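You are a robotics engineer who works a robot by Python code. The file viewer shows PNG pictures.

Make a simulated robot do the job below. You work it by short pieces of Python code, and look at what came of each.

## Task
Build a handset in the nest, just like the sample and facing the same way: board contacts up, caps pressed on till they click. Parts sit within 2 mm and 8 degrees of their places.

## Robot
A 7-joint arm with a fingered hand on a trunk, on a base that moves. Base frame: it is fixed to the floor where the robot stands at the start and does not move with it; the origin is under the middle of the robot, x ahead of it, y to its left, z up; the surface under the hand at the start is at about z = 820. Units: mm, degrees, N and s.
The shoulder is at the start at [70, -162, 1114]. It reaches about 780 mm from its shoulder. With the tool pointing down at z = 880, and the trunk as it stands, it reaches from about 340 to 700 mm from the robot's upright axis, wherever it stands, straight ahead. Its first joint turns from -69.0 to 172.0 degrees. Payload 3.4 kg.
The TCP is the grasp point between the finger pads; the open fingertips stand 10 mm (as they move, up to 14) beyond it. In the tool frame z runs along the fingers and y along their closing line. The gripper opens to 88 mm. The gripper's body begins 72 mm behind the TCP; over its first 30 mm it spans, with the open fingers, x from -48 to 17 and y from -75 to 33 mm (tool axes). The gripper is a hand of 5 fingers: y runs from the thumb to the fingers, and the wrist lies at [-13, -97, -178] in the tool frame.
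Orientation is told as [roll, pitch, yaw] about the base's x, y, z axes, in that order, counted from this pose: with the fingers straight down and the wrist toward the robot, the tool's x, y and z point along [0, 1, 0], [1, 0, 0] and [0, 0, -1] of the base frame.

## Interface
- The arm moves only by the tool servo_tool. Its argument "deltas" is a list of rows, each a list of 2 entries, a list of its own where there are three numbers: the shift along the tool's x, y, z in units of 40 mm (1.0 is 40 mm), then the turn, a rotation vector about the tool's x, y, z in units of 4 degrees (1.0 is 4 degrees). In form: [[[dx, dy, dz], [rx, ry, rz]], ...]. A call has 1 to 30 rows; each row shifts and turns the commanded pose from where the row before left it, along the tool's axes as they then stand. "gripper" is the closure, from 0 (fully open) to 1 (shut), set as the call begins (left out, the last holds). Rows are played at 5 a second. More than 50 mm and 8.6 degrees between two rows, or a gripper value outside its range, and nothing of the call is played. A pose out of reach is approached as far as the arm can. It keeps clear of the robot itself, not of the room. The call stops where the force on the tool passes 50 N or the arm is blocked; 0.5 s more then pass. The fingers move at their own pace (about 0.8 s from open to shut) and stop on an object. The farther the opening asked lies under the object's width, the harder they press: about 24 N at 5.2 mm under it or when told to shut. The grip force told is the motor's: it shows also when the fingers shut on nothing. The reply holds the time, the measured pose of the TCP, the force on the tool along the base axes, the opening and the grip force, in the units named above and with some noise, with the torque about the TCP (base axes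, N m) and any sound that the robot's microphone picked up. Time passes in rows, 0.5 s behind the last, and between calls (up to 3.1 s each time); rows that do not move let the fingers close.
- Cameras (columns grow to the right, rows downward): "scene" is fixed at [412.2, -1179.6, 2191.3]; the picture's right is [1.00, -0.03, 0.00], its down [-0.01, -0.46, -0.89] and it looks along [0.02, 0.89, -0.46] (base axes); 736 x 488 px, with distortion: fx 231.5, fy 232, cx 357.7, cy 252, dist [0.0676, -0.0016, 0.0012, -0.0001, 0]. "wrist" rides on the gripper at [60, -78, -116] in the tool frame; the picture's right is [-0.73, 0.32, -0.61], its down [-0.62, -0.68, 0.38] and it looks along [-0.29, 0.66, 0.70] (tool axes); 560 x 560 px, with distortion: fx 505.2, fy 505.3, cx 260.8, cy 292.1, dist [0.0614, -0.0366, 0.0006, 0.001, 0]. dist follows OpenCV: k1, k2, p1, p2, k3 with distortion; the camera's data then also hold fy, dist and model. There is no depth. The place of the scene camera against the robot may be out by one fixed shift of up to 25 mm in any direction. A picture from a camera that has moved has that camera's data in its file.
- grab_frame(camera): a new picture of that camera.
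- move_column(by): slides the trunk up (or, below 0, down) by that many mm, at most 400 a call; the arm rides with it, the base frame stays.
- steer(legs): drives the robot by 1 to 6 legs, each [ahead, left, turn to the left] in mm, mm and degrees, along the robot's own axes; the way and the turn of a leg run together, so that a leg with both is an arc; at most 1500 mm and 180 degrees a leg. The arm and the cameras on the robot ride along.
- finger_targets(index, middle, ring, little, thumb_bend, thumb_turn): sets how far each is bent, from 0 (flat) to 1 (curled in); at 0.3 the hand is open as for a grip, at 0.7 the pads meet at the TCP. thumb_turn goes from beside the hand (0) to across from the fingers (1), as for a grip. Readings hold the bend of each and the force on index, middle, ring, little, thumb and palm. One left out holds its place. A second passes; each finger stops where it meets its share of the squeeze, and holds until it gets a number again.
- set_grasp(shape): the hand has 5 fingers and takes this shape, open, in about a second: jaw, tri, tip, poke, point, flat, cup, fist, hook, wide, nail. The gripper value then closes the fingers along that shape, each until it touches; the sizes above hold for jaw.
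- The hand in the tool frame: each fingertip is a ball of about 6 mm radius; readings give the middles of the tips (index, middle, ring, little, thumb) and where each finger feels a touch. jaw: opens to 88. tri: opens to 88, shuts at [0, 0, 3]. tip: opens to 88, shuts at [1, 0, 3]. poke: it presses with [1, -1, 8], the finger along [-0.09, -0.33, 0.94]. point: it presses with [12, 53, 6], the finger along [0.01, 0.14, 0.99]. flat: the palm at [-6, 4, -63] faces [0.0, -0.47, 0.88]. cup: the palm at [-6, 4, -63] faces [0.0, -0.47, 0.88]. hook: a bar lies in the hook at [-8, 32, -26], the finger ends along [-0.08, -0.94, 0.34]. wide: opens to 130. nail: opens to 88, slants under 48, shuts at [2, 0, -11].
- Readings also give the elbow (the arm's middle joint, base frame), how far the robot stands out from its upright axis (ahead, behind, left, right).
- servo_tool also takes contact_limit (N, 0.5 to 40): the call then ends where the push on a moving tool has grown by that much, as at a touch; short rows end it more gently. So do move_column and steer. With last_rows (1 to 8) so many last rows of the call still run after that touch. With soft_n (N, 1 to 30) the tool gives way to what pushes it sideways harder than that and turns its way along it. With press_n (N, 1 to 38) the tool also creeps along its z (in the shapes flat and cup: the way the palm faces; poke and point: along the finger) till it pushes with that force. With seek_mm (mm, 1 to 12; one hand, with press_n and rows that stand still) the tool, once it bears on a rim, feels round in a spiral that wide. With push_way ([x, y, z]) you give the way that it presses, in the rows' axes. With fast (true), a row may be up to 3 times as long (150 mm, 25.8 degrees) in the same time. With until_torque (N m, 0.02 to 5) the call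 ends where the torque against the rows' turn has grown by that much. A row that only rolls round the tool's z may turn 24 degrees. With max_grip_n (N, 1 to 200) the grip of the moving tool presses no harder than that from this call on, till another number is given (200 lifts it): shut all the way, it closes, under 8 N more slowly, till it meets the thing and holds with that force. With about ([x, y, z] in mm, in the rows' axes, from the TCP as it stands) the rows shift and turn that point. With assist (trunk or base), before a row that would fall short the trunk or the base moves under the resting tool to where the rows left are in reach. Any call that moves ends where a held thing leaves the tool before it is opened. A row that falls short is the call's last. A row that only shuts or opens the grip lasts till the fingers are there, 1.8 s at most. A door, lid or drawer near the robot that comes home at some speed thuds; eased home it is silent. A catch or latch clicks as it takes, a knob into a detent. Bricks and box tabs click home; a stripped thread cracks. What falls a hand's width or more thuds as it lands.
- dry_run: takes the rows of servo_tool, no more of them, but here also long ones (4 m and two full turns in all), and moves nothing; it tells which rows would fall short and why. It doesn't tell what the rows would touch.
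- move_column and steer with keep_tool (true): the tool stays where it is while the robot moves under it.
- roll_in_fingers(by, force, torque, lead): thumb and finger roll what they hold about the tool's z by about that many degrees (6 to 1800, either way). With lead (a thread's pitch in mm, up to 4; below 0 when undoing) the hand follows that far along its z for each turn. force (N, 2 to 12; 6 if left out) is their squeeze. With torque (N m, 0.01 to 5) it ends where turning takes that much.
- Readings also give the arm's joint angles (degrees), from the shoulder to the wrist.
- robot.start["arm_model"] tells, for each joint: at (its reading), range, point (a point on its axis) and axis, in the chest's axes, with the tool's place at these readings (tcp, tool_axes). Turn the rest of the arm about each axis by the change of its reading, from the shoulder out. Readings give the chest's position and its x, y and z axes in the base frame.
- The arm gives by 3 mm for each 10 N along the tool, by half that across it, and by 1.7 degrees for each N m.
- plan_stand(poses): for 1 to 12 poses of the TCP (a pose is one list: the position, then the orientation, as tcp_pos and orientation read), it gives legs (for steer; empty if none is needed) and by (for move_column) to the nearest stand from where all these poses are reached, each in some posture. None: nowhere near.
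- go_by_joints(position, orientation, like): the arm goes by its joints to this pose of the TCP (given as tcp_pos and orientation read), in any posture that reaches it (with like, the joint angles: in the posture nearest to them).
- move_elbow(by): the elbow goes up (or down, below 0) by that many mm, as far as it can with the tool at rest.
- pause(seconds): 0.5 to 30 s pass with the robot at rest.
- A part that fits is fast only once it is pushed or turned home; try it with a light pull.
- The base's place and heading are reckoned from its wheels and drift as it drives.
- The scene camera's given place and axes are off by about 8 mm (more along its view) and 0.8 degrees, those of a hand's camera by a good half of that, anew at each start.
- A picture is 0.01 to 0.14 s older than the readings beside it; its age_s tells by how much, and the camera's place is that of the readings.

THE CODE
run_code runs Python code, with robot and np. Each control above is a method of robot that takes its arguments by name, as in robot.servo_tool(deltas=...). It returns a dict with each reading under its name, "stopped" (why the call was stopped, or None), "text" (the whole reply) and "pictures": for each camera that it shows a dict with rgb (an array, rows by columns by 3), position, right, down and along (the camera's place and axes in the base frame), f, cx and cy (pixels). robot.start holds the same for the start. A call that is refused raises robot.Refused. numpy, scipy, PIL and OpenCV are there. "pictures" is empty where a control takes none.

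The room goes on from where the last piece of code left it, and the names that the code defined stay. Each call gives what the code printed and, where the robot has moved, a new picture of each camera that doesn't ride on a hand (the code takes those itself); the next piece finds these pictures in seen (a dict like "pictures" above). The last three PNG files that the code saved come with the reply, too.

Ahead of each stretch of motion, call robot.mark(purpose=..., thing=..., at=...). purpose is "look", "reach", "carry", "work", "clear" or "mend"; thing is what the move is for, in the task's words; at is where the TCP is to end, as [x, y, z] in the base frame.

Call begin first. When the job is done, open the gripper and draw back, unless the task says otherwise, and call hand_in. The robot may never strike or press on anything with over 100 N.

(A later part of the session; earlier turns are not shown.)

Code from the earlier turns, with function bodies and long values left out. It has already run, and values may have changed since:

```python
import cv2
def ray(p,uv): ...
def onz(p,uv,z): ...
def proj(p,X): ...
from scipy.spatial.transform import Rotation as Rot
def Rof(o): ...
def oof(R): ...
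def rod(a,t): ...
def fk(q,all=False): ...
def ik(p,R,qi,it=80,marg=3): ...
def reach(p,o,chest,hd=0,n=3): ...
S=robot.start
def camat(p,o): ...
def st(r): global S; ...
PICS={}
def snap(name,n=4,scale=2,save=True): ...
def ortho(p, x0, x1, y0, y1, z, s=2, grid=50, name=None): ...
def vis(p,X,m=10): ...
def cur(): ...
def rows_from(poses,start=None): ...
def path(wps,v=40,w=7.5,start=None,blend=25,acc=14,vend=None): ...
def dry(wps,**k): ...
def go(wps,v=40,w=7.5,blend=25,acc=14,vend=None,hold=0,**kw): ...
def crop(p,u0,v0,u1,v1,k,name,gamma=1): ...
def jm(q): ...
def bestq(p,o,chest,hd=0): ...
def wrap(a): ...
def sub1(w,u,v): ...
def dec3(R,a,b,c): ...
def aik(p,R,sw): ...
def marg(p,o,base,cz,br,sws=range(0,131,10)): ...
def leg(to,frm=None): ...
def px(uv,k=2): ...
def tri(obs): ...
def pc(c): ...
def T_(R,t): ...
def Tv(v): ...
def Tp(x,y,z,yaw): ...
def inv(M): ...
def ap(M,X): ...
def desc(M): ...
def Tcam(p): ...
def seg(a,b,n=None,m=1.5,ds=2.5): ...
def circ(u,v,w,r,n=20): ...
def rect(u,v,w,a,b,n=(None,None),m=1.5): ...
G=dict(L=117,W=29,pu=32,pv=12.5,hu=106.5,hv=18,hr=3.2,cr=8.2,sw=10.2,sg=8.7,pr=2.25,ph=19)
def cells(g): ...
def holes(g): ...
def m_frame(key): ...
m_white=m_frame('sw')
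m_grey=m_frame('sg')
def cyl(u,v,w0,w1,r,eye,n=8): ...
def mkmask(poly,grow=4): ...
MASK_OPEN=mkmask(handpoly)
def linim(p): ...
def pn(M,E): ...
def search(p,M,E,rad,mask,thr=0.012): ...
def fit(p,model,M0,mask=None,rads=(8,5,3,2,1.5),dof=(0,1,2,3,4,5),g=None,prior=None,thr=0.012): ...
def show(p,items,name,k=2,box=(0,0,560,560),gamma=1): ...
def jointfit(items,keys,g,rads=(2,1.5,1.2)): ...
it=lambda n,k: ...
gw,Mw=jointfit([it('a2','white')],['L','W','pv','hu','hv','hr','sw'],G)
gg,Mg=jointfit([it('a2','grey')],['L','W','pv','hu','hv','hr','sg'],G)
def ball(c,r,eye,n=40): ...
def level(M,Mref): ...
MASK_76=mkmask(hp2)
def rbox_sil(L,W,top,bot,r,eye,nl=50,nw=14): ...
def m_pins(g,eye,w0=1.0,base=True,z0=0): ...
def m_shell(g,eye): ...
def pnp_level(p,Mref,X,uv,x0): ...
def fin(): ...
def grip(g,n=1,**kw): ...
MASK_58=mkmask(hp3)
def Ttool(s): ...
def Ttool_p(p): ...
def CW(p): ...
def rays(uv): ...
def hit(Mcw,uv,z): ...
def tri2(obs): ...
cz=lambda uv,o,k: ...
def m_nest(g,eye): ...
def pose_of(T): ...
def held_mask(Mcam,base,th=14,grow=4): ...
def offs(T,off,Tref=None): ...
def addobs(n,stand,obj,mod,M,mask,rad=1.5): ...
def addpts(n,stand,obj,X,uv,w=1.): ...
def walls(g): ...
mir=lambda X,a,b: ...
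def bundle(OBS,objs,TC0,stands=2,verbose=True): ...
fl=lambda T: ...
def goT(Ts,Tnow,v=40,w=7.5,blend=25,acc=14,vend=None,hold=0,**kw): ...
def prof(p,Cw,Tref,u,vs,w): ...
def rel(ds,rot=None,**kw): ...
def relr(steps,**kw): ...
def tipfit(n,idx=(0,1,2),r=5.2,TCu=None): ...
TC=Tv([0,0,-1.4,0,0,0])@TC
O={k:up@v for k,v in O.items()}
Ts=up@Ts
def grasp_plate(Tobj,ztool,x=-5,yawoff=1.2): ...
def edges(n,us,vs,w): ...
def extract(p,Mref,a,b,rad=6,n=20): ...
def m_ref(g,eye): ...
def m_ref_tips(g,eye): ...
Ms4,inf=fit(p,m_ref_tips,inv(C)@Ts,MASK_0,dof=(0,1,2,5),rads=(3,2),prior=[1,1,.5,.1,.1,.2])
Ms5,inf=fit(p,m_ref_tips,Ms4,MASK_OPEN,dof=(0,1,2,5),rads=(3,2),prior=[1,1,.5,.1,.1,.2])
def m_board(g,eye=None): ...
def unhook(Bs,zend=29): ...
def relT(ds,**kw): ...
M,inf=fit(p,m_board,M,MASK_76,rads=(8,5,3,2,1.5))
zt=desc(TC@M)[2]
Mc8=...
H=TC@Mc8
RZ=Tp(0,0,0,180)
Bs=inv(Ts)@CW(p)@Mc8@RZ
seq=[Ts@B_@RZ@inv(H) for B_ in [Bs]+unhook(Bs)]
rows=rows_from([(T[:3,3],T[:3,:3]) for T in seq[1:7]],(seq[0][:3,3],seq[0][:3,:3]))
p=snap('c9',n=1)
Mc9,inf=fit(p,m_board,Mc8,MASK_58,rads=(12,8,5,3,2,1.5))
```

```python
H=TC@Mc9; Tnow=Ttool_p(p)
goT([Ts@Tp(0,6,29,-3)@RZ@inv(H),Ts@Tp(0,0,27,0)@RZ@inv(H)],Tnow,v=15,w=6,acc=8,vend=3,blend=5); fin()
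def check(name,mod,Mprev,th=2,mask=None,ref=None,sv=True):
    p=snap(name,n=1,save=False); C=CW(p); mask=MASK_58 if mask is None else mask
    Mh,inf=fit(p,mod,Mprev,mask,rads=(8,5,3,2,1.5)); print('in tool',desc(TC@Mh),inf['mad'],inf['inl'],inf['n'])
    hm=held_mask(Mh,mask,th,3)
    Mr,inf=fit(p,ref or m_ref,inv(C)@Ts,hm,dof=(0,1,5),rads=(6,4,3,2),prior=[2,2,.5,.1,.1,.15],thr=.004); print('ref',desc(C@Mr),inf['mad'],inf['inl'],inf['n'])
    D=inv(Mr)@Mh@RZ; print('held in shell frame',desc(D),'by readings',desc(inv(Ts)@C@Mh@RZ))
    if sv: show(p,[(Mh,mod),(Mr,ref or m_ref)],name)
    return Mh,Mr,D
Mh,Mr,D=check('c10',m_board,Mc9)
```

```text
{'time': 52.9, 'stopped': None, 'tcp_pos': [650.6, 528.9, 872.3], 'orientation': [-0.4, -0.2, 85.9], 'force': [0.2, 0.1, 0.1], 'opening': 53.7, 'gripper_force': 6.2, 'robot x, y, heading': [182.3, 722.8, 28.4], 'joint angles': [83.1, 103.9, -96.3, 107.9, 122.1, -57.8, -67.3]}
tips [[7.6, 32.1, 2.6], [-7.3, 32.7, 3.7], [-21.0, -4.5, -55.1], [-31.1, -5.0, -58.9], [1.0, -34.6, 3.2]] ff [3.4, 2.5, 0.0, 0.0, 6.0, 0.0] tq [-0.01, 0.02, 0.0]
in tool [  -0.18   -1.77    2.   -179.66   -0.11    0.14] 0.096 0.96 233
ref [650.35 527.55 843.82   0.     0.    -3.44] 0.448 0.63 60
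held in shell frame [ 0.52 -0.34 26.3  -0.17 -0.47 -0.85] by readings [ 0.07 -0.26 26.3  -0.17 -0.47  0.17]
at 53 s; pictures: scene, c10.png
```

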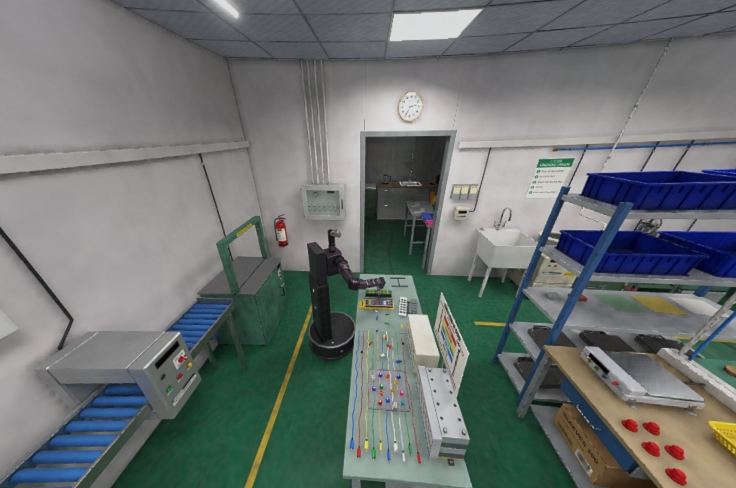

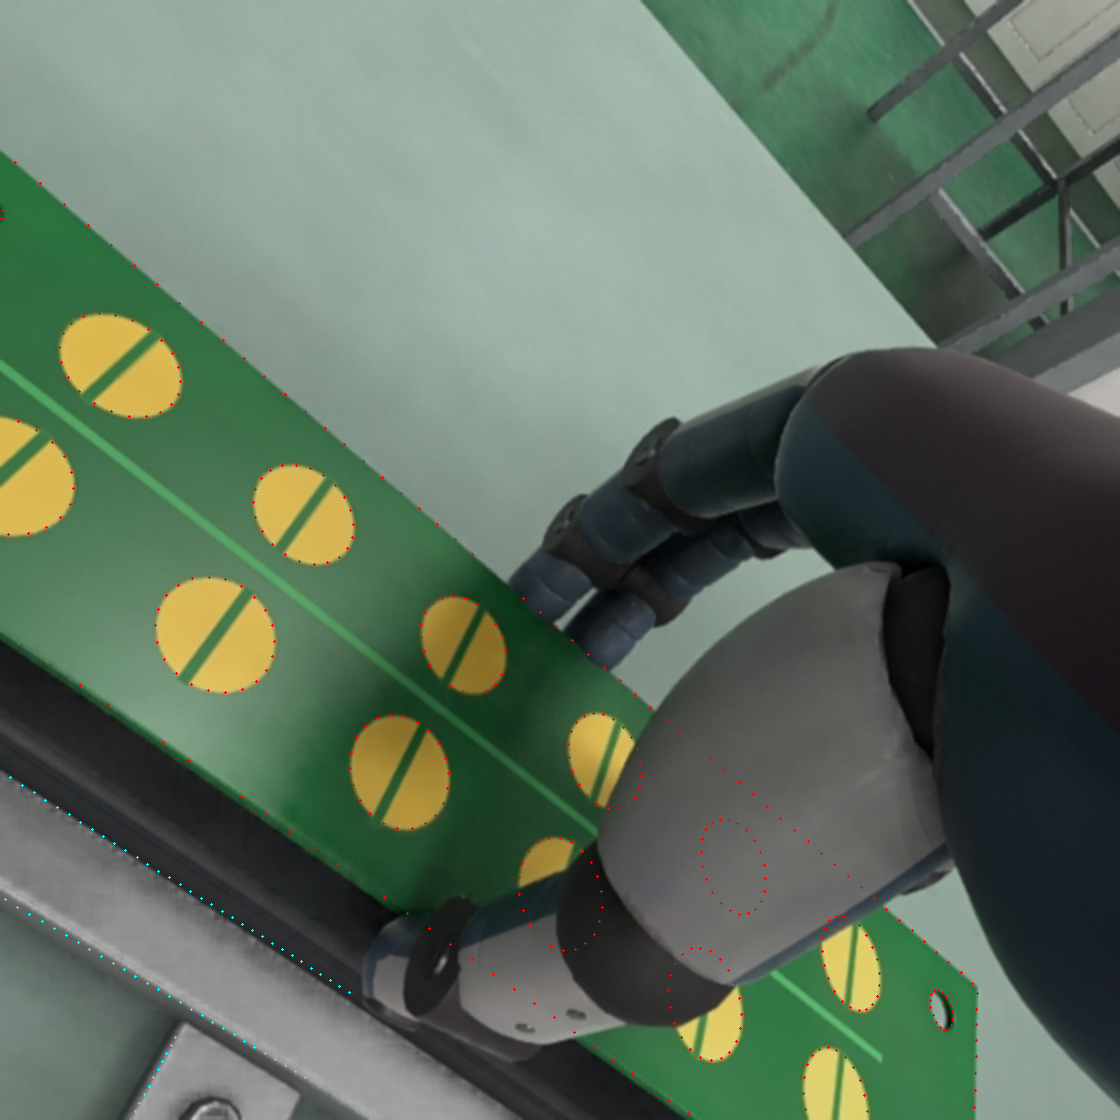

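```python
p=PICS['c10']; Mq=inv(CW(p))@Ts
print('nest edge',extract(p,Mq,[-35,-42.2,-14],[0,-42.2,-14],3))
print('lug edge',extract(p,Mq,[-12,-45,-18],[-12,-52,-18],5))
print('shell foot',extract(p,Mq,[-40,-28.6,-12],[0,-28.6,-12],4))
for n in ('c4','c5'):
    Mq_={'c4':Ms4,'c5':Ms5}[n]
    print(n,extract(PICS[n],Mq_,[-12,-45,-18],[-12,-52,-18],5),extract(PICS[n],Mq_,[-40,-28.6,-12],[0,-28.6,-12],4))
```

```text
nest edge [-42.07   0.04  -0.16  20.  ]
lug edge [-11.58   0.02  -0.48  20.  ]
shell foot [-29.48   0.05  -0.2   20.  ]
c4 [-11.99   0.03  -0.7   20.  ] [-28.62   0.04  -0.18  20.  ]
c5 [-12.     0.04  -0.82  20.  ] [-28.63   0.03  -0.03  20.  ]
at 53 s; pictures: none, as the robot has not moved
```

```python
robot.mark(purpose='carry',thing='board',at=[650.6,528.9,850])
rel([[.2,0,-3]]+[[0,0,-2.5]]*4,contact_limit=3); fin()
p=snap('c11',n=1); Mh2,inf=fit(p,m_board,Mh,MASK_58,rads=(8,5,3,2,1.5)); print('in tool',desc(TC@Mh2),inf['mad'],inf['inl'])
D=desc(inv(Ts)@CW(p)@Mh2@RZ); print(D)
```

```text
{'time': 54.3, 'stopped': None, 'tcp_pos': [650.8, 528.5, 858.3], 'orientation': [-0.3, 0.0, 85.6], 'force': [-0.3, -0.2, 0.0], 'opening': 53.7, 'gripper_force': 5.9, 'robot x, y, heading': [182.3, 722.8, 28.4], 'joint angles': [82.2, 103.2, -98.3, 107.1, 122.6, -55.5, -69.2]}
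tips [[7.6, 32.1, 2.6], [-7.3, 32.7, 3.7], [-21.0, -4.5, -55.1], [-31.1, -5.0, -58.9], [1.0, -34.6, 3.2]] ff [3.6, 2.7, 0.0, 0.0, 5.7, 0.0] tq [0.0, -0.02, 0.01]
in tool [  -0.13   -1.7     1.96 -179.69    3.34    0.27] 0.098 0.95
[-0.45 -0.99 12.27 -0.27  3.06 -0.16]
at 54 s; pictures: scene, c11.png
```

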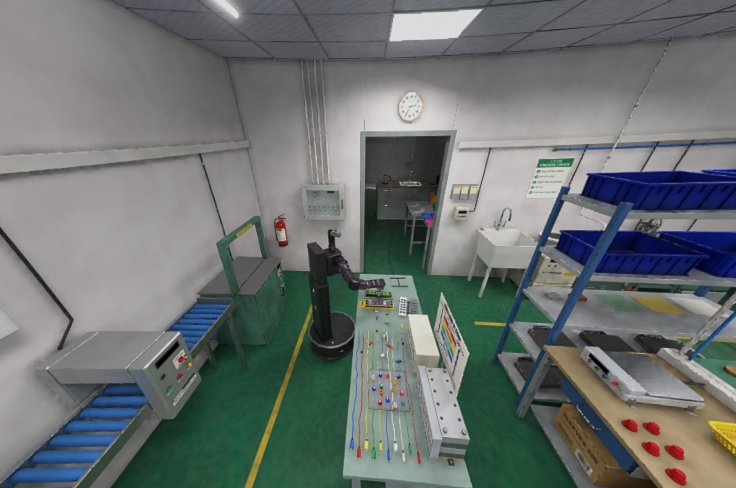

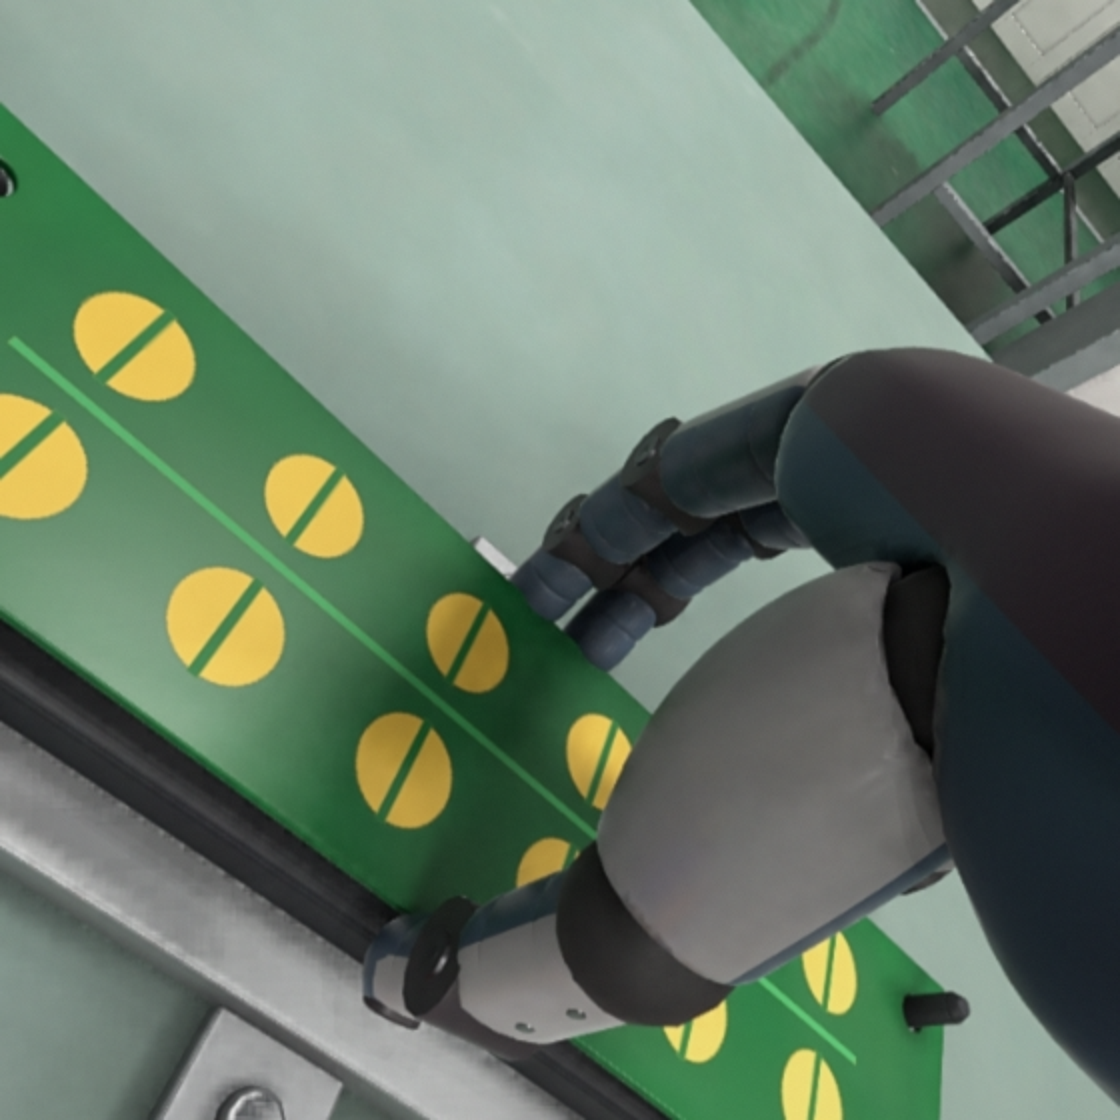

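```python
rel([[.2,.8,-1]]+[[0,0,-2]]*3,contact_limit=3); fin()
p=snap('c12',n=1); Mh3,inf=fit(p,m_board,Mh2,MASK_58,rads=(12,8,5,3,2,1.5)); print('in tool',desc(TC@Mh3),inf['mad'],inf['inl'])
D=desc(inv(Ts)@CW(p)@Mh3@RZ); print(D)
```

```text
{'time': 55.4, 'stopped': None, 'tcp_pos': [650.8, 529.5, 853.0], 'orientation': [-0.3, -0.1, 85.7], 'force': [-0.5, 0.0, -0.6], 'opening': 54.1, 'gripper_force': 6.1, 'robot x, y, heading': [182.3, 722.8, 28.4], 'joint angles': [81.7, 102.8, -99.4, 106.8, 122.8, -54.1, -69.9]}
tips [[6.7, 30.3, 2.6], [-7.3, 32.7, 3.7], [-20.6, -4.0, -54.5], [-31.1, -5.0, -58.9], [0.0, -34.7, 2.3]] ff [3.3, 2.5, 0.0, 0.0, 5.7, 0.0] tq [0.02, 0.01, -0.05]
in tool [  -0.28   -1.82    2.13 -179.69    2.37    0.26] 0.093 0.96
[ 0.39 -0.62  6.43 -0.21  2.02 -0.08]
at 55 s; pictures: scene, c12.png
```

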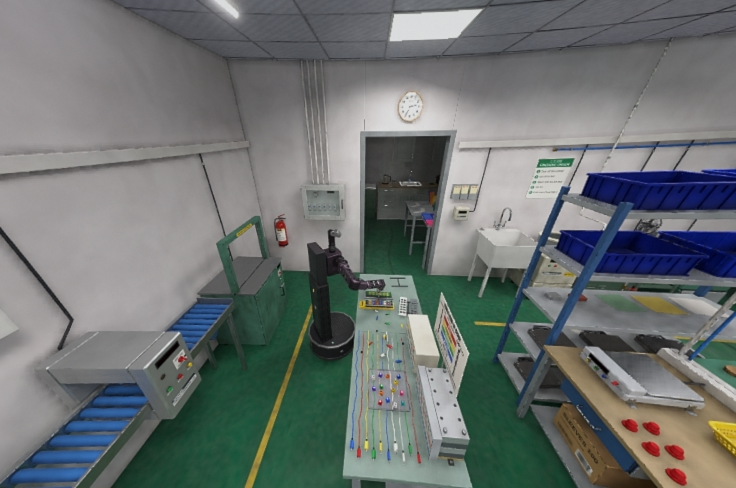

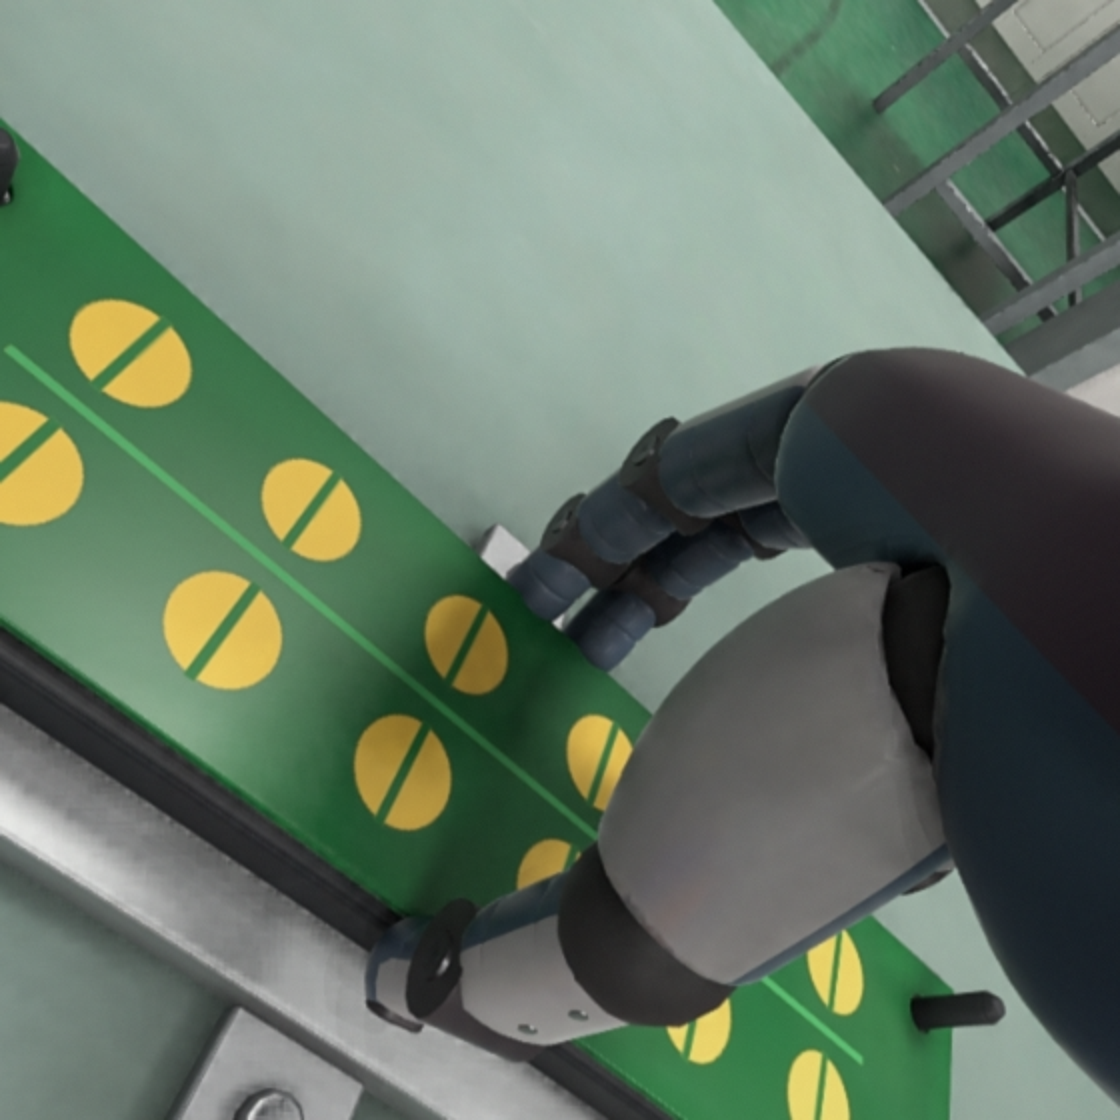

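```python
rel([[0,0,-1.5]]*2,contact_limit=3)
robot.mark(purpose='clear',thing='board',at=S['tcp_pos'])
grip(0.17)
p=snap('c13',n=1,save=False); C=CW(p)
Mh4,inf=fit(p,m_board,inv(C)@Ts@Tp(0,0,2,180),MASK_76,rads=(8,5,3,2,1.5)); print(inf['mad'],inf['inl'])
print(desc(inv(Ts)@C@Mh4@RZ))
def m_pins2(g,eye): 
    E=m_pins(g,eye,w0=4,base=False); return E[E[:,1]>0]
Mp,inf=fit(p,m_pins2,inv(C)@Ts,MASK_76,dof=(0,1,2,5),rads=(4,3,2),prior=[2,2,2,1,1,.3]); print('pins',desc(C@Mp),inf['mad'],inf['n'],'board on pins',desc(inv(Mp)@Mh4@RZ))
show(p,[(Mh4,m_board),(Mp,m_pins2)],'c13')
```

```text
{'time': 56.2, 'stopped': None, 'tcp_pos': [652.7, 529.4, 847.4], 'orientation': [-0.4, -0.2, 85.5], 'force': [-1.2, -0.7, 0.3], 'opening': 54.1, 'gripper_force': 6.1, 'robot x, y, heading': [182.3, 722.8, 28.4], 'joint angles': [81.5, 102.5, -99.9, 106.4, 123.0, -53.5, -70.5]}
{'time': 57.6, 'stopped': None, 'tcp_pos': [652.8, 529.4, 847.4], 'orientation': [-0.4, -0.1, 85.7], 'force': [0.9, -0.4, -0.1], 'opening': 74.4, 'gripper_force': 0.1, 'robot x, y, heading': [182.3, 722.8, 28.4], 'joint angles': [81.5, 102.5, -99.8, 106.4, 122.9, -53.6, -70.5]}
tips [[6.9, 41.7, 3.2], [-7.0, 42.8, 3.8], [-20.8, -5.7, -48.6], [-30.0, -7.2, -52.1], [-0.7, -42.4, 3.4]] ff [0.0, 0.1, 0.0, 0.0, 0.0, 0.0] tq [0.0, -0.02, 0.01]
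0.12 0.96
[ 0.88 -0.87  0.48  0.14 -0.13 -0.26]
pins [651.59 526.36 843.35  -0.     0.    -4.48] 0.108 14 board on pins [ 0.01  0.14  0.95  0.14 -0.13 -0.22]
at 58 s; pictures: scene, c13.png
```

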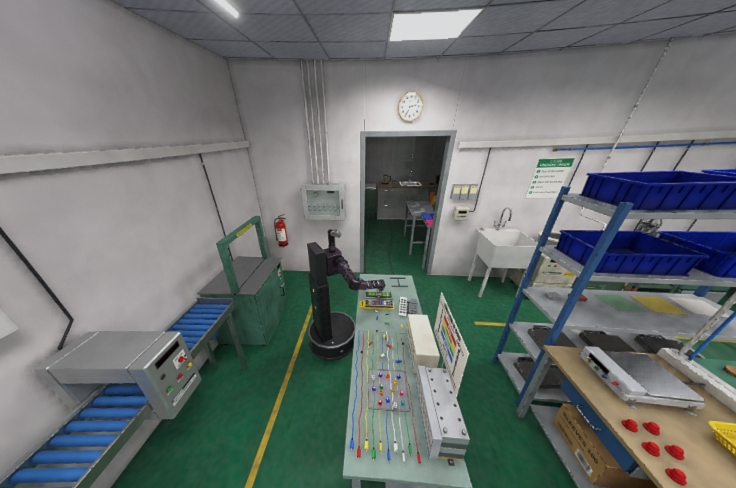

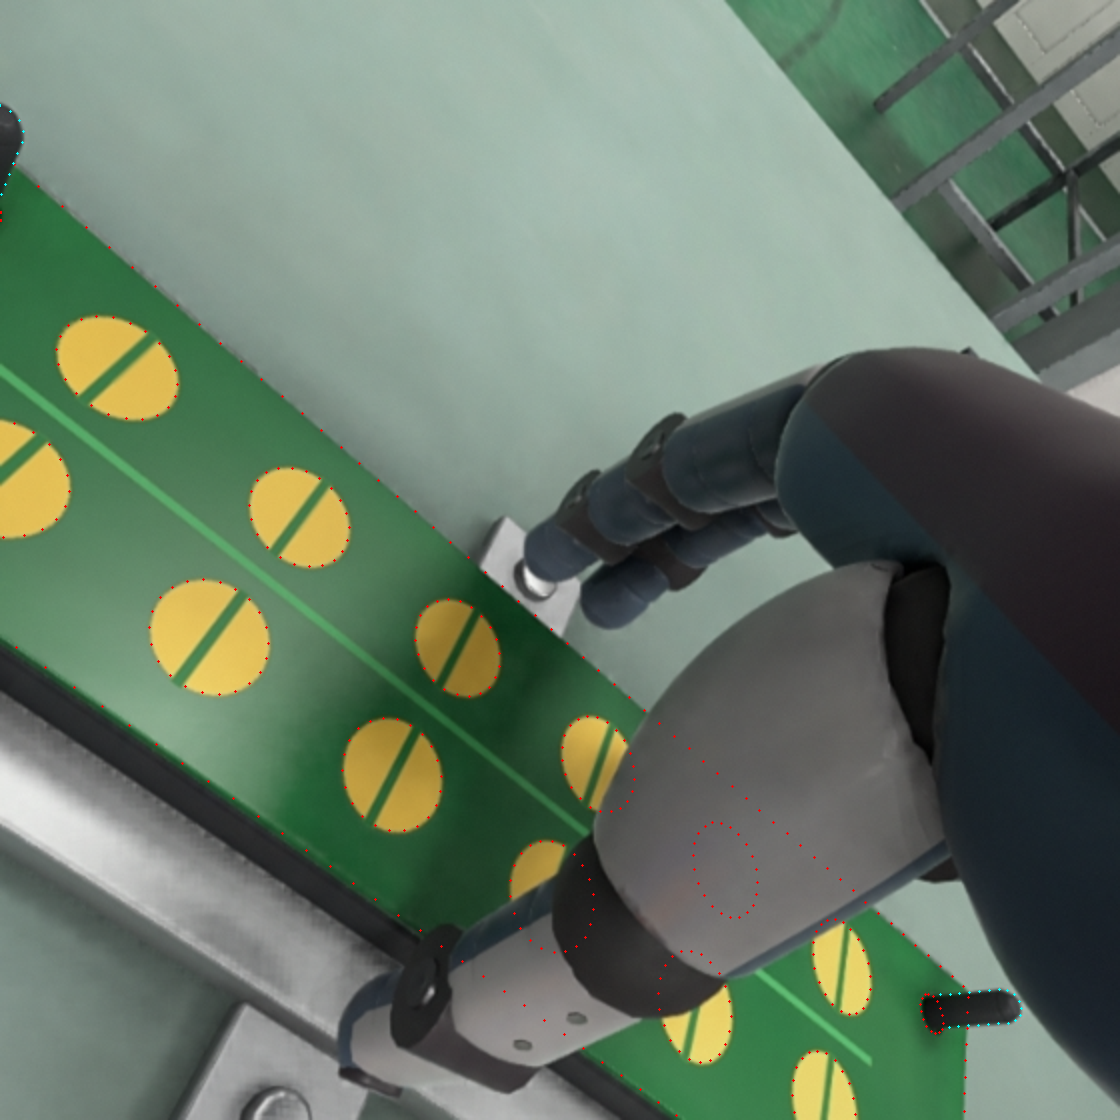

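```python
Mref13=Mh4@RZ@Tp(0,0,-1.6,0)
print('nest edge',extract(PICS['c13'],Mp,[-35,-42.2,-14],[0,-42.2,-14],3),'lug',extract(PICS['c13'],Mp,[-12,-45,-18],[-12,-52,-18],5))
Ts=fl(Ts@Tp(.4,-.4,-.3,-.05))
Tg_=grasp_plate(O['white'],-0.3,x=-4,yawoff=0); print(pose_of(Tg_))
p0,R_=cur(); pv,ov=pose_of(Tp(0,0,25,0)@Tg_)
wps=[(p0+[0,0,62],oof(R_)),((p0+pv)/2*[1,1,0]+[0,0,925],(oof(R_)+ov)/2),(pv+[-8,8,32],ov),(pv,ov)]
print(dry(wps))
robot.mark(purpose='reach',thing='white frame',at=pose_of(Tg_)[0].tolist())
go(wps,vend=6)
p=snap('d0',n=1); C=CW(p)
Md0,inf=fit(p,m_white,inv(C)@O['white'],MASK_76,rads=(8,5,3,2,1.5)); print(desc(C@Md0),desc(O['white']),inf['mad'],inf['inl'],inf['n'])
show(p,[(Md0,m_white)],'d0')
```

```text
nest edge [-42.18   0.68   2.97  12.  ] lug [-12.68   0.03  -0.15  20.  ]
(array([845.51992996, 380.35529862, 835.79399443]), array([  0.        ,   0.        , -13.61517081]))
(18, 'every row is in reach\nfingertips at the last pose, as now bent (base frame): [[886.0, 377.0, 858.0], [884.0, 363.0, 858.0], [833.0, 361.0, 911.0], [830.0, 352.0, 915.0], [802.0, 390.0, 859.0]]')
{'time': 62.0, 'stopped': None, 'tcp_pos': [842.2, 380.4, 862.5], 'orientation': [0.4, 0.1, -13.7], 'force': [0.3, -0.2, -0.1], 'opening': 74.4, 'gripper_force': 0.0, 'robot x, y, heading': [182.3, 722.8, 28.4], 'joint angles': [69.2, 89.8, -82.5, 76.9, 69.6, -46.0, 40.5]}
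[845.14 376.72 835.82  -0.14   0.13  76.23] [844.58 376.47 836.09   0.     0.    76.38] 0.123 1.0 270
at 62 s; pictures: scene, d0.png
```

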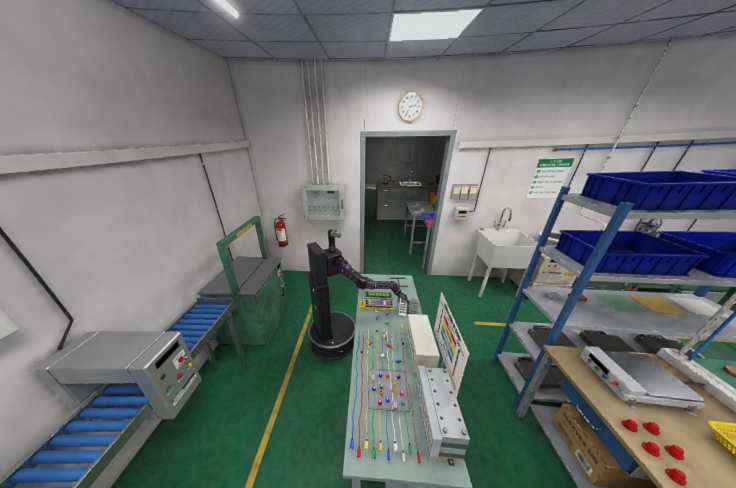

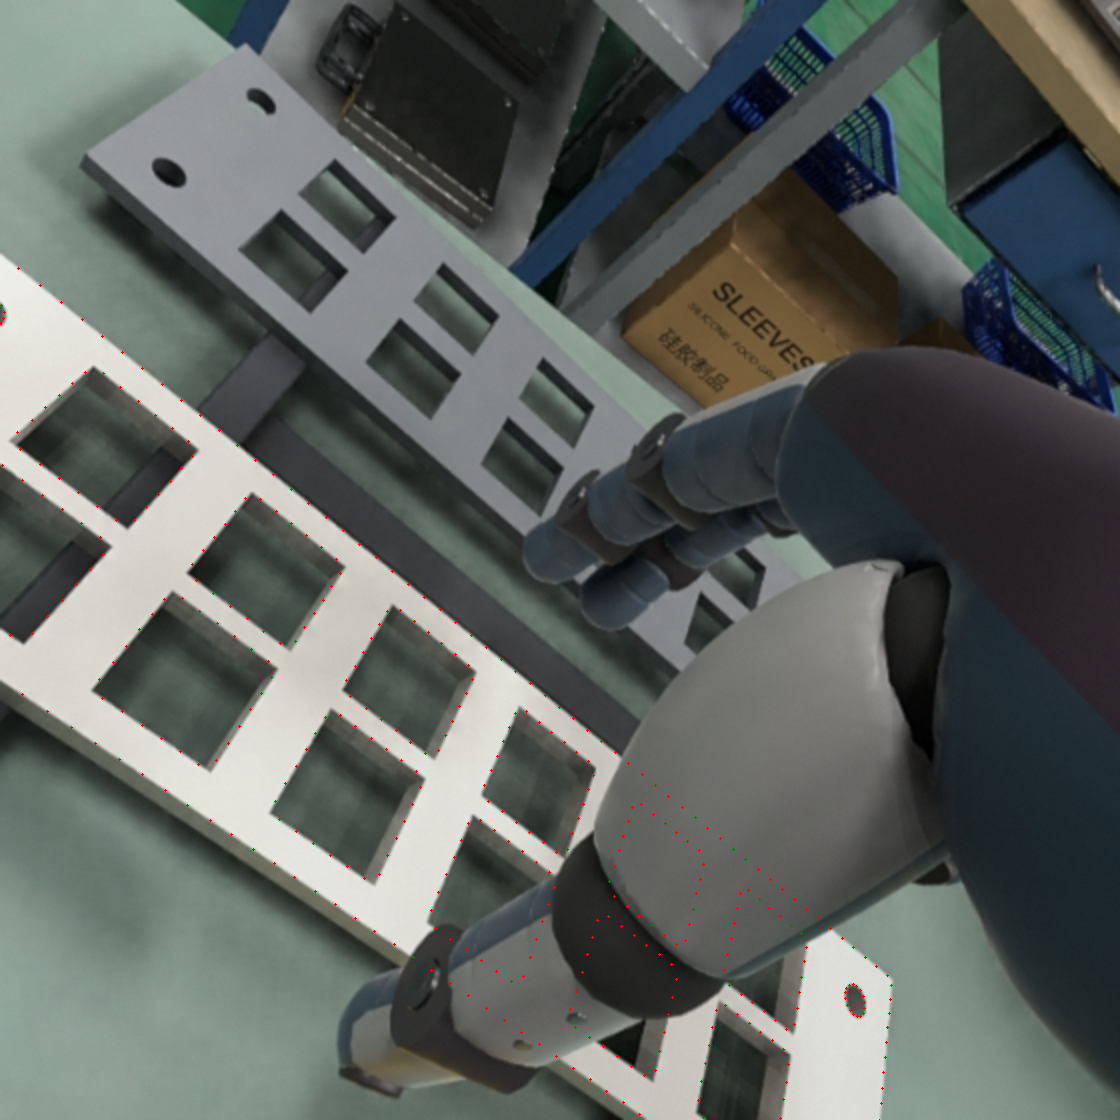

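```python
Mgd,inf=fit(p,m_grey,inv(C)@O['grey'],MASK_76,rads=(6,4,3,2,1.5)); print('grey',desc(C@Mgd),inf['mad'],inf['inl'])
G.update(tw=6.,tg=4.,wW=29.,gW=29.)
def mw2(g,eye=None): return np.vstack([rect(0,0,0,g['L'],g['wW'],(60,18))]+[rect(u,v,0,g['sw'],g['sw'],(6,6),2) for u,v in cells(g)]+[circ(u,v,0,g['hr'],16) for u,v in holes(g)]+[seg([-110,g['wW'],-g['tw']],[110,g['wW'],-g['tw']],60)])
def mg2(g,eye=None): return np.vstack([rect(0,0,0,g['L'],g['gW'],(60,18))]+[rect(u,v,0,g['sg'],g['sg'],(6,6),2) for u,v in cells(g)]+[circ(u,v,0,g['hr'],16) for u,v in holes(g)]+[seg([-110,g['gW'],-g['tg']],[110,g['gW'],-g['tg']],60)])
gw,Mws=jointfit([(p,mw2,Md0,MASK_76),(PICS['a2'],mw2,Mw[0],MASK_OPEN)],['wW','sw','hr','tw'],G,rads=(4,2,1.5))
gg,Mgs=jointfit([(p,mg2,Mgd,MASK_76),(PICS['a2'],mg2,Mg[0],MASK_OPEN)],['gW','sg','hr','tg'],G,rads=(4,2,1.5))
print(desc(C@Mws[0]),desc(C@Mgs[0]))
```

```text
grey [932.71 355.28 833.86  -0.16   0.08  76.28] 0.068 0.98
{'wW': np.float64(29.02), 'sw': np.float64(10.49), 'hr': np.float64(3.13), 'tw': np.float64(5.81)} mad 0.081
[851.41, 374.28, 831.38, -0.4, -0.05, 76.27]
[851.14, 369.79, 834.08, -0.58, 0.07, 76.18]
{'gW': np.float64(29.05), 'sg': np.float64(8.96), 'hr': np.float64(3.26), 'tg': np.float64(3.97)} mad 0.056
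[939.0, 352.93, 829.97, -0.43, -0.09, 76.33]
[938.57, 348.25, 832.74, -0.57, 0.06, 76.18]
[845.14 376.71 835.81  -0.07   0.13  76.23] [932.7  355.28 833.88  -0.1    0.09  76.28]
at 62 s; pictures: none, as the robot has not moved
```

```python
G.update(sw=10.5,sg=9.0,hr=3.2)
Tw_=fl(C@Mws[0]); O['grey']=fl(C@Mgs[0])
Tg_=grasp_plate(Tw_,-0.3,x=-4,yawoff=0)
goT([Tg_],Ttool_p(p),v=14,acc=8,vend=4); fin()
p=snap('d1',n=1,save=False); C=CW(p)
Md1,inf=fit(p,m_white,inv(C)@Tw_,MASK_76,rads=(8,5,3,2,1.5)); print('in tool',desc(TC@Md1),inf['mad'],inf['inl'],inf['n'])
if -2<desc(TC@Md1)[2]<1.3:
    grip(1.0,max_grip_n=9)
    p=snap('d2',n=1); Md2,inf=fit(p,m_white,Md1,MASK_58,rads=(12,8,5,3,2,1.5)); print('in tool',desc(TC@Md2),inf['mad'],inf['inl'],inf['n']); print(S.get('touch'))
```

```text
{'time': 63.1, 'stopped': None, 'tcp_pos': [848.4, 380.5, 835.3], 'orientation': [0.0, 0.1, -13.7], 'force': [0.5, -0.4, 0.2], 'opening': 74.4, 'gripper_force': 0.1, 'robot x, y, heading': [182.3, 722.8, 28.4], 'joint angles': [65.7, 86.8, -85.1, 72.8, 69.2, -40.2, 42.2]}
tips [[6.9, 41.7, 3.2], [-7.0, 42.8, 3.8], [-21.0, -5.6, -45.7], [-30.2, -7.5, -52.0], [-0.7, -42.4, 3.4]] ff [0.0, 0.1, 0.1, 0.1, 0.0, 0.1] tq [-0.01, 0.01, 0.01]
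in tool [ -3.84  -1.51  -1.01 179.75  -0.1    0.02] 0.057 0.99 267
{'time': 64.4, 'stopped': None, 'tcp_pos': [848.3, 380.5, 835.5], 'orientation': [0.0, 0.1, -13.7], 'force': [0.4, 0.4, 1.0], 'opening': 54.6, 'gripper_force': 8.7, 'robot x, y, heading': [182.3, 722.8, 28.4], 'joint angles': [65.7, 86.8, -85.1, 72.9, 69.1, -40.2, 42.2]}
tips [[6.6, 33.3, 4.1], [-6.5, 32.1, 2.6], [-21.7, -5.6, -48.4], [-30.0, -6.7, -53.0], [0.1, -34.2, 3.1]] ff [2.3, 3.1, 0.0, 0.1, 5.5, 0.0] tq [0.01, 0.03, 0.01]
in tool [ -3.82  -1.07  -0.77 179.81  -0.1   -0.  ] 0.058 1.0 251
[[7.3, 28.1, 4.5], [-7.8, 29.8, 2.8], None, None, [0.4, -30.0, 2.6]]
at 64 s; pictures: scene, d2.png
```

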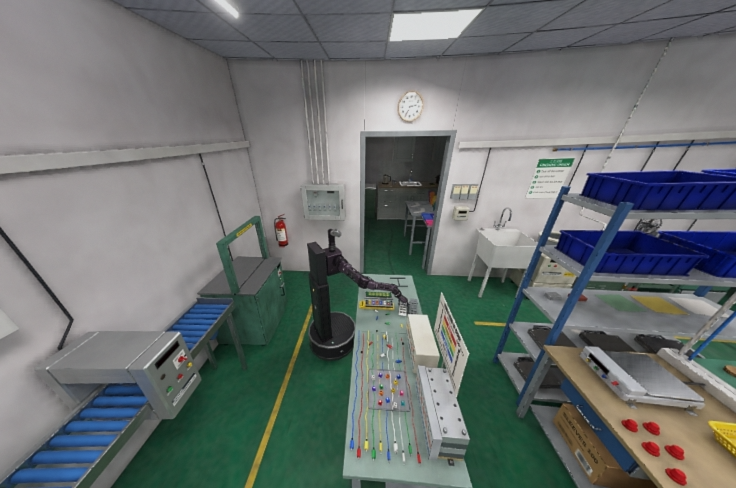

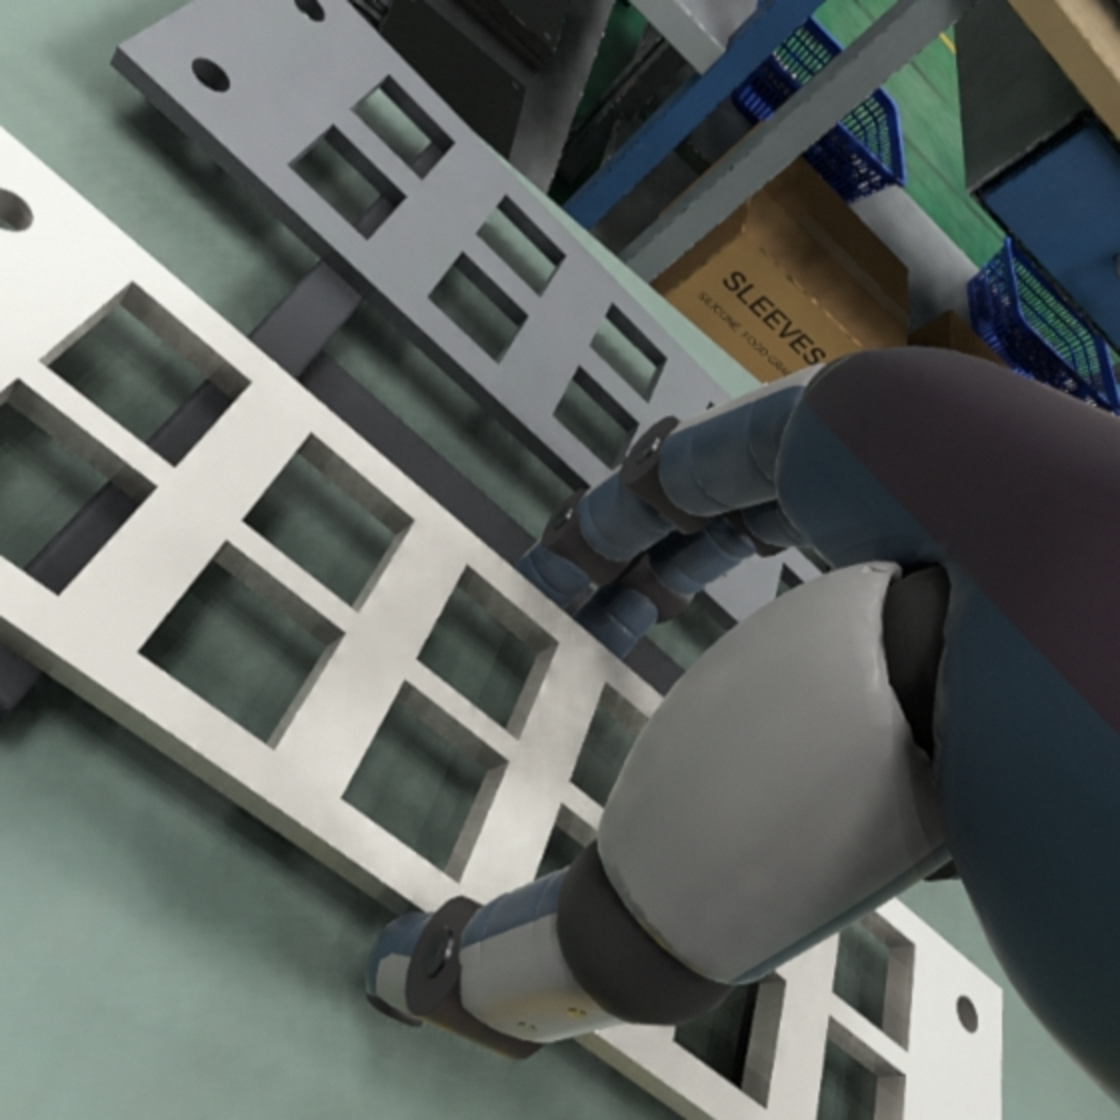

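```python
def polymask(M,X):
    c=ap(M,X); m=np.zeros((560,560),np.uint8)
    ok=(c[:,2]>30)&(np.abs(c[:,:2]/c[:,2:])<1.2).all(1)
    if ok.sum()>2: cv2.fillPoly(m,[cv2.convexHull((pc(c[ok])*8).round().astype(np.int32))],1,shift=3)
    return m>0
def frame_mask(M,base,th,half,grow=3):
    m=held_mask(M,np.zeros((560,560),bool),th,0)
    for u,v in cells(G): m&=~(polymask(M,rect(u,v,0,half,half,(8,8),0)[:,:3])&polymask(M,rect(u,v,-th,half,half,(8,8),0)[:,:3]))
    return (cv2.dilate(m.astype(np.uint8),np.ones((2*grow+1,)*2,np.uint8))>0)|base
def m_board_in(g,eye=None):
    E=np.vstack([circ(u,v,g['ch'],g['cr'],40) for u,v in cells(g)]+[seg([-110,-g['bW'],0],[110,-g['bW'],0],80)]); E[:,2]+=1.6; return E
H=TC@Md2
Tgoal=Ts@Tp(0,0,7.6,180)@inv(H); print(pose_of(Tgoal))
p0,R_=cur(); pv,ov=pose_of(offs(Tgoal,[0,0,27.5],Ts))
wps=[(p0+[0,0,70],oof(R_)),((p0+pv)/2*[1,1,0]+[0,0,920],(oof(R_)+ov)/2),(pv+[8,-8,28],ov),(pv,ov)]
print(dry(wps))
robot.mark(purpose='carry',thing='white frame',at=pose_of(Tgoal)[0].tolist())
go(wps,acc=10,vend=5); fin()
def check2(name,mod,Mprev,th,half,ref,Tref):
    p=snap(name,n=1,save=False); C=CW(p)
    Mh,inf=fit(p,mod,Mprev,MASK_58,rads=(8,5,3,2,1.5)); print('in tool',desc(TC@Mh),inf['mad'],inf['inl'],inf['n'])
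    hm=frame_mask(Mh,MASK_58,th,half)
    Mr,inf=fit(p,ref,inv(C)@Tref,hm,dof=(0,1,2,5),rads=(6,4,3,2),prior=[2,2,1,.1,.1,.15]); print('ref',desc(C@Mr),inf['mad'],inf['inl'],inf['n'])
    D=inv(Mr)@Mh@RZ; print('held in shell frame',desc(D),'by readings',desc(inv(Tref)@C@Mh@RZ))
    show(p,[(Mh,mod),(Mr,inf['E'])],name)
    return Mh,Mr,D
Mh,Mr,D=check2('d3',m_white,Md2,6,10.5,m_board_in,Ts)
```

```text
(array([647.44445873, 528.37634482, 850.35858992]), array([ 0.09606868,  0.19409924, 85.49991643]))
(18, 'every row is in reach\nfingertips at the last pose, as now bent (base frame): [[642.0, 561.0, 872.0], [656.0, 559.0, 873.0], [667.0, 520.0, 924.0], [676.0, 518.0, 929.0], [644.0, 493.0, 873.0]]')
{'time': 69.1, 'stopped': None, 'tcp_pos': [647.4, 528.4, 876.3], 'orientation': [0.1, 0.5, 85.6], 'force': [-0.3, -0.5, -0.6], 'opening': 53.5, 'gripper_force': 8.8, 'robot x, y, heading': [182.3, 722.8, 28.4], 'joint angles': [75.5, 104.0, -90.5, 108.5, 123.2, -56.4, -67.5]}
tips [[6.6, 33.3, 4.1], [-8.0, 32.4, 3.2], [-21.0, -3.8, -55.2], [-32.0, -5.5, -59.5], [1.8, -34.1, 3.5]] ff [4.2, 4.4, 0.0, 0.0, 8.5, 0.0] tq [-0.02, 0.01, 0.03]
in tool [ -3.39  -1.    -0.69 179.96   0.33   1.59] 0.061 0.98 263
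ref [651.66 526.99 843.47  -0.     0.    -4.66] 0.227 0.91 95
held in shell frame [-1.03 -0.59 33.89 -0.51  0.45 -1.31] by readings [-0.54 -0.57 33.85 -0.51  0.45 -1.47]
at 69 s; pictures: scene, d3.png
```

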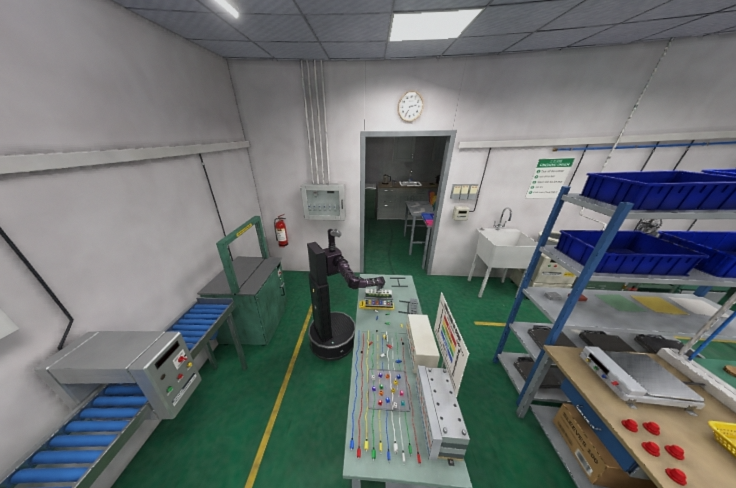

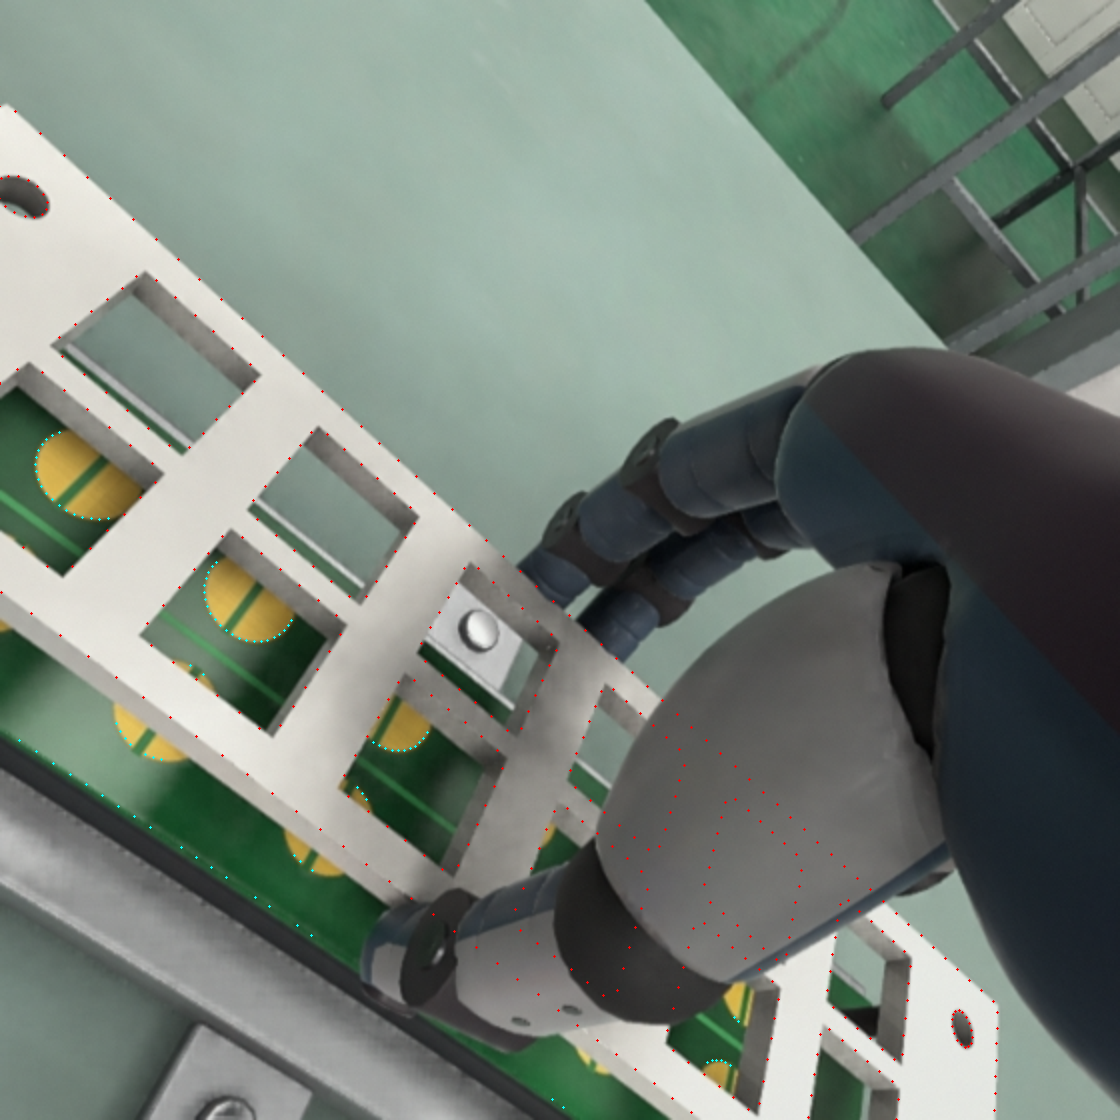

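```python
def correct(Mh,Mr,goal,**kw):
    "move so that the held plate gets the pose goal in the reference's frame"
    Tnow=inv(Mr)@inv(TC); Tw=goal@RZ@inv(TC@Mh); Dl=inv(Tnow)@Tw; n=kw.pop('n',2)
    stp=[(Dl[:3,3]*(i+1)/n,Rot.from_rotvec(Rot.from_matrix(Dl[:3,:3]).as_rotvec()*(i+1)/n).as_matrix()) for i in range(n)]
    return st(robot.servo_tool(deltas=rows_from(stp,(np.zeros(3),np.eye(3))),**kw))
correct(Mh,Mr,Tp(0,-.1,28.5,.15))
Mh,Mr,D=check2('d4',m_white,Mh,6,10.5,m_board_in,Ts)
```

```text
{'time': 69.8, 'stopped': None, 'tcp_pos': [647.9, 528.8, 871.5], 'orientation': [-0.6, -0.1, 86.9], 'force': [-0.3, -0.6, -0.2], 'opening': 53.5, 'gripper_force': 9.1, 'robot x, y, heading': [182.3, 722.8, 28.4], 'joint angles': [75.5, 103.7, -91.6, 107.8, 124.3, -55.7, -70.4]}
in tool [  -3.85   -0.94   -0.72 -179.98    0.27    0.74] 0.068 0.97 258
ref [650.94 527.12 843.07   0.     0.    -4.59] 0.259 0.9 87
held in shell frame [ 0.55 -0.05 28.84  0.02 -0.32  0.77] by readings [ 0.31  0.04 28.39  0.02 -0.32  0.67]
at 70 s; pictures: scene, d4.png
```

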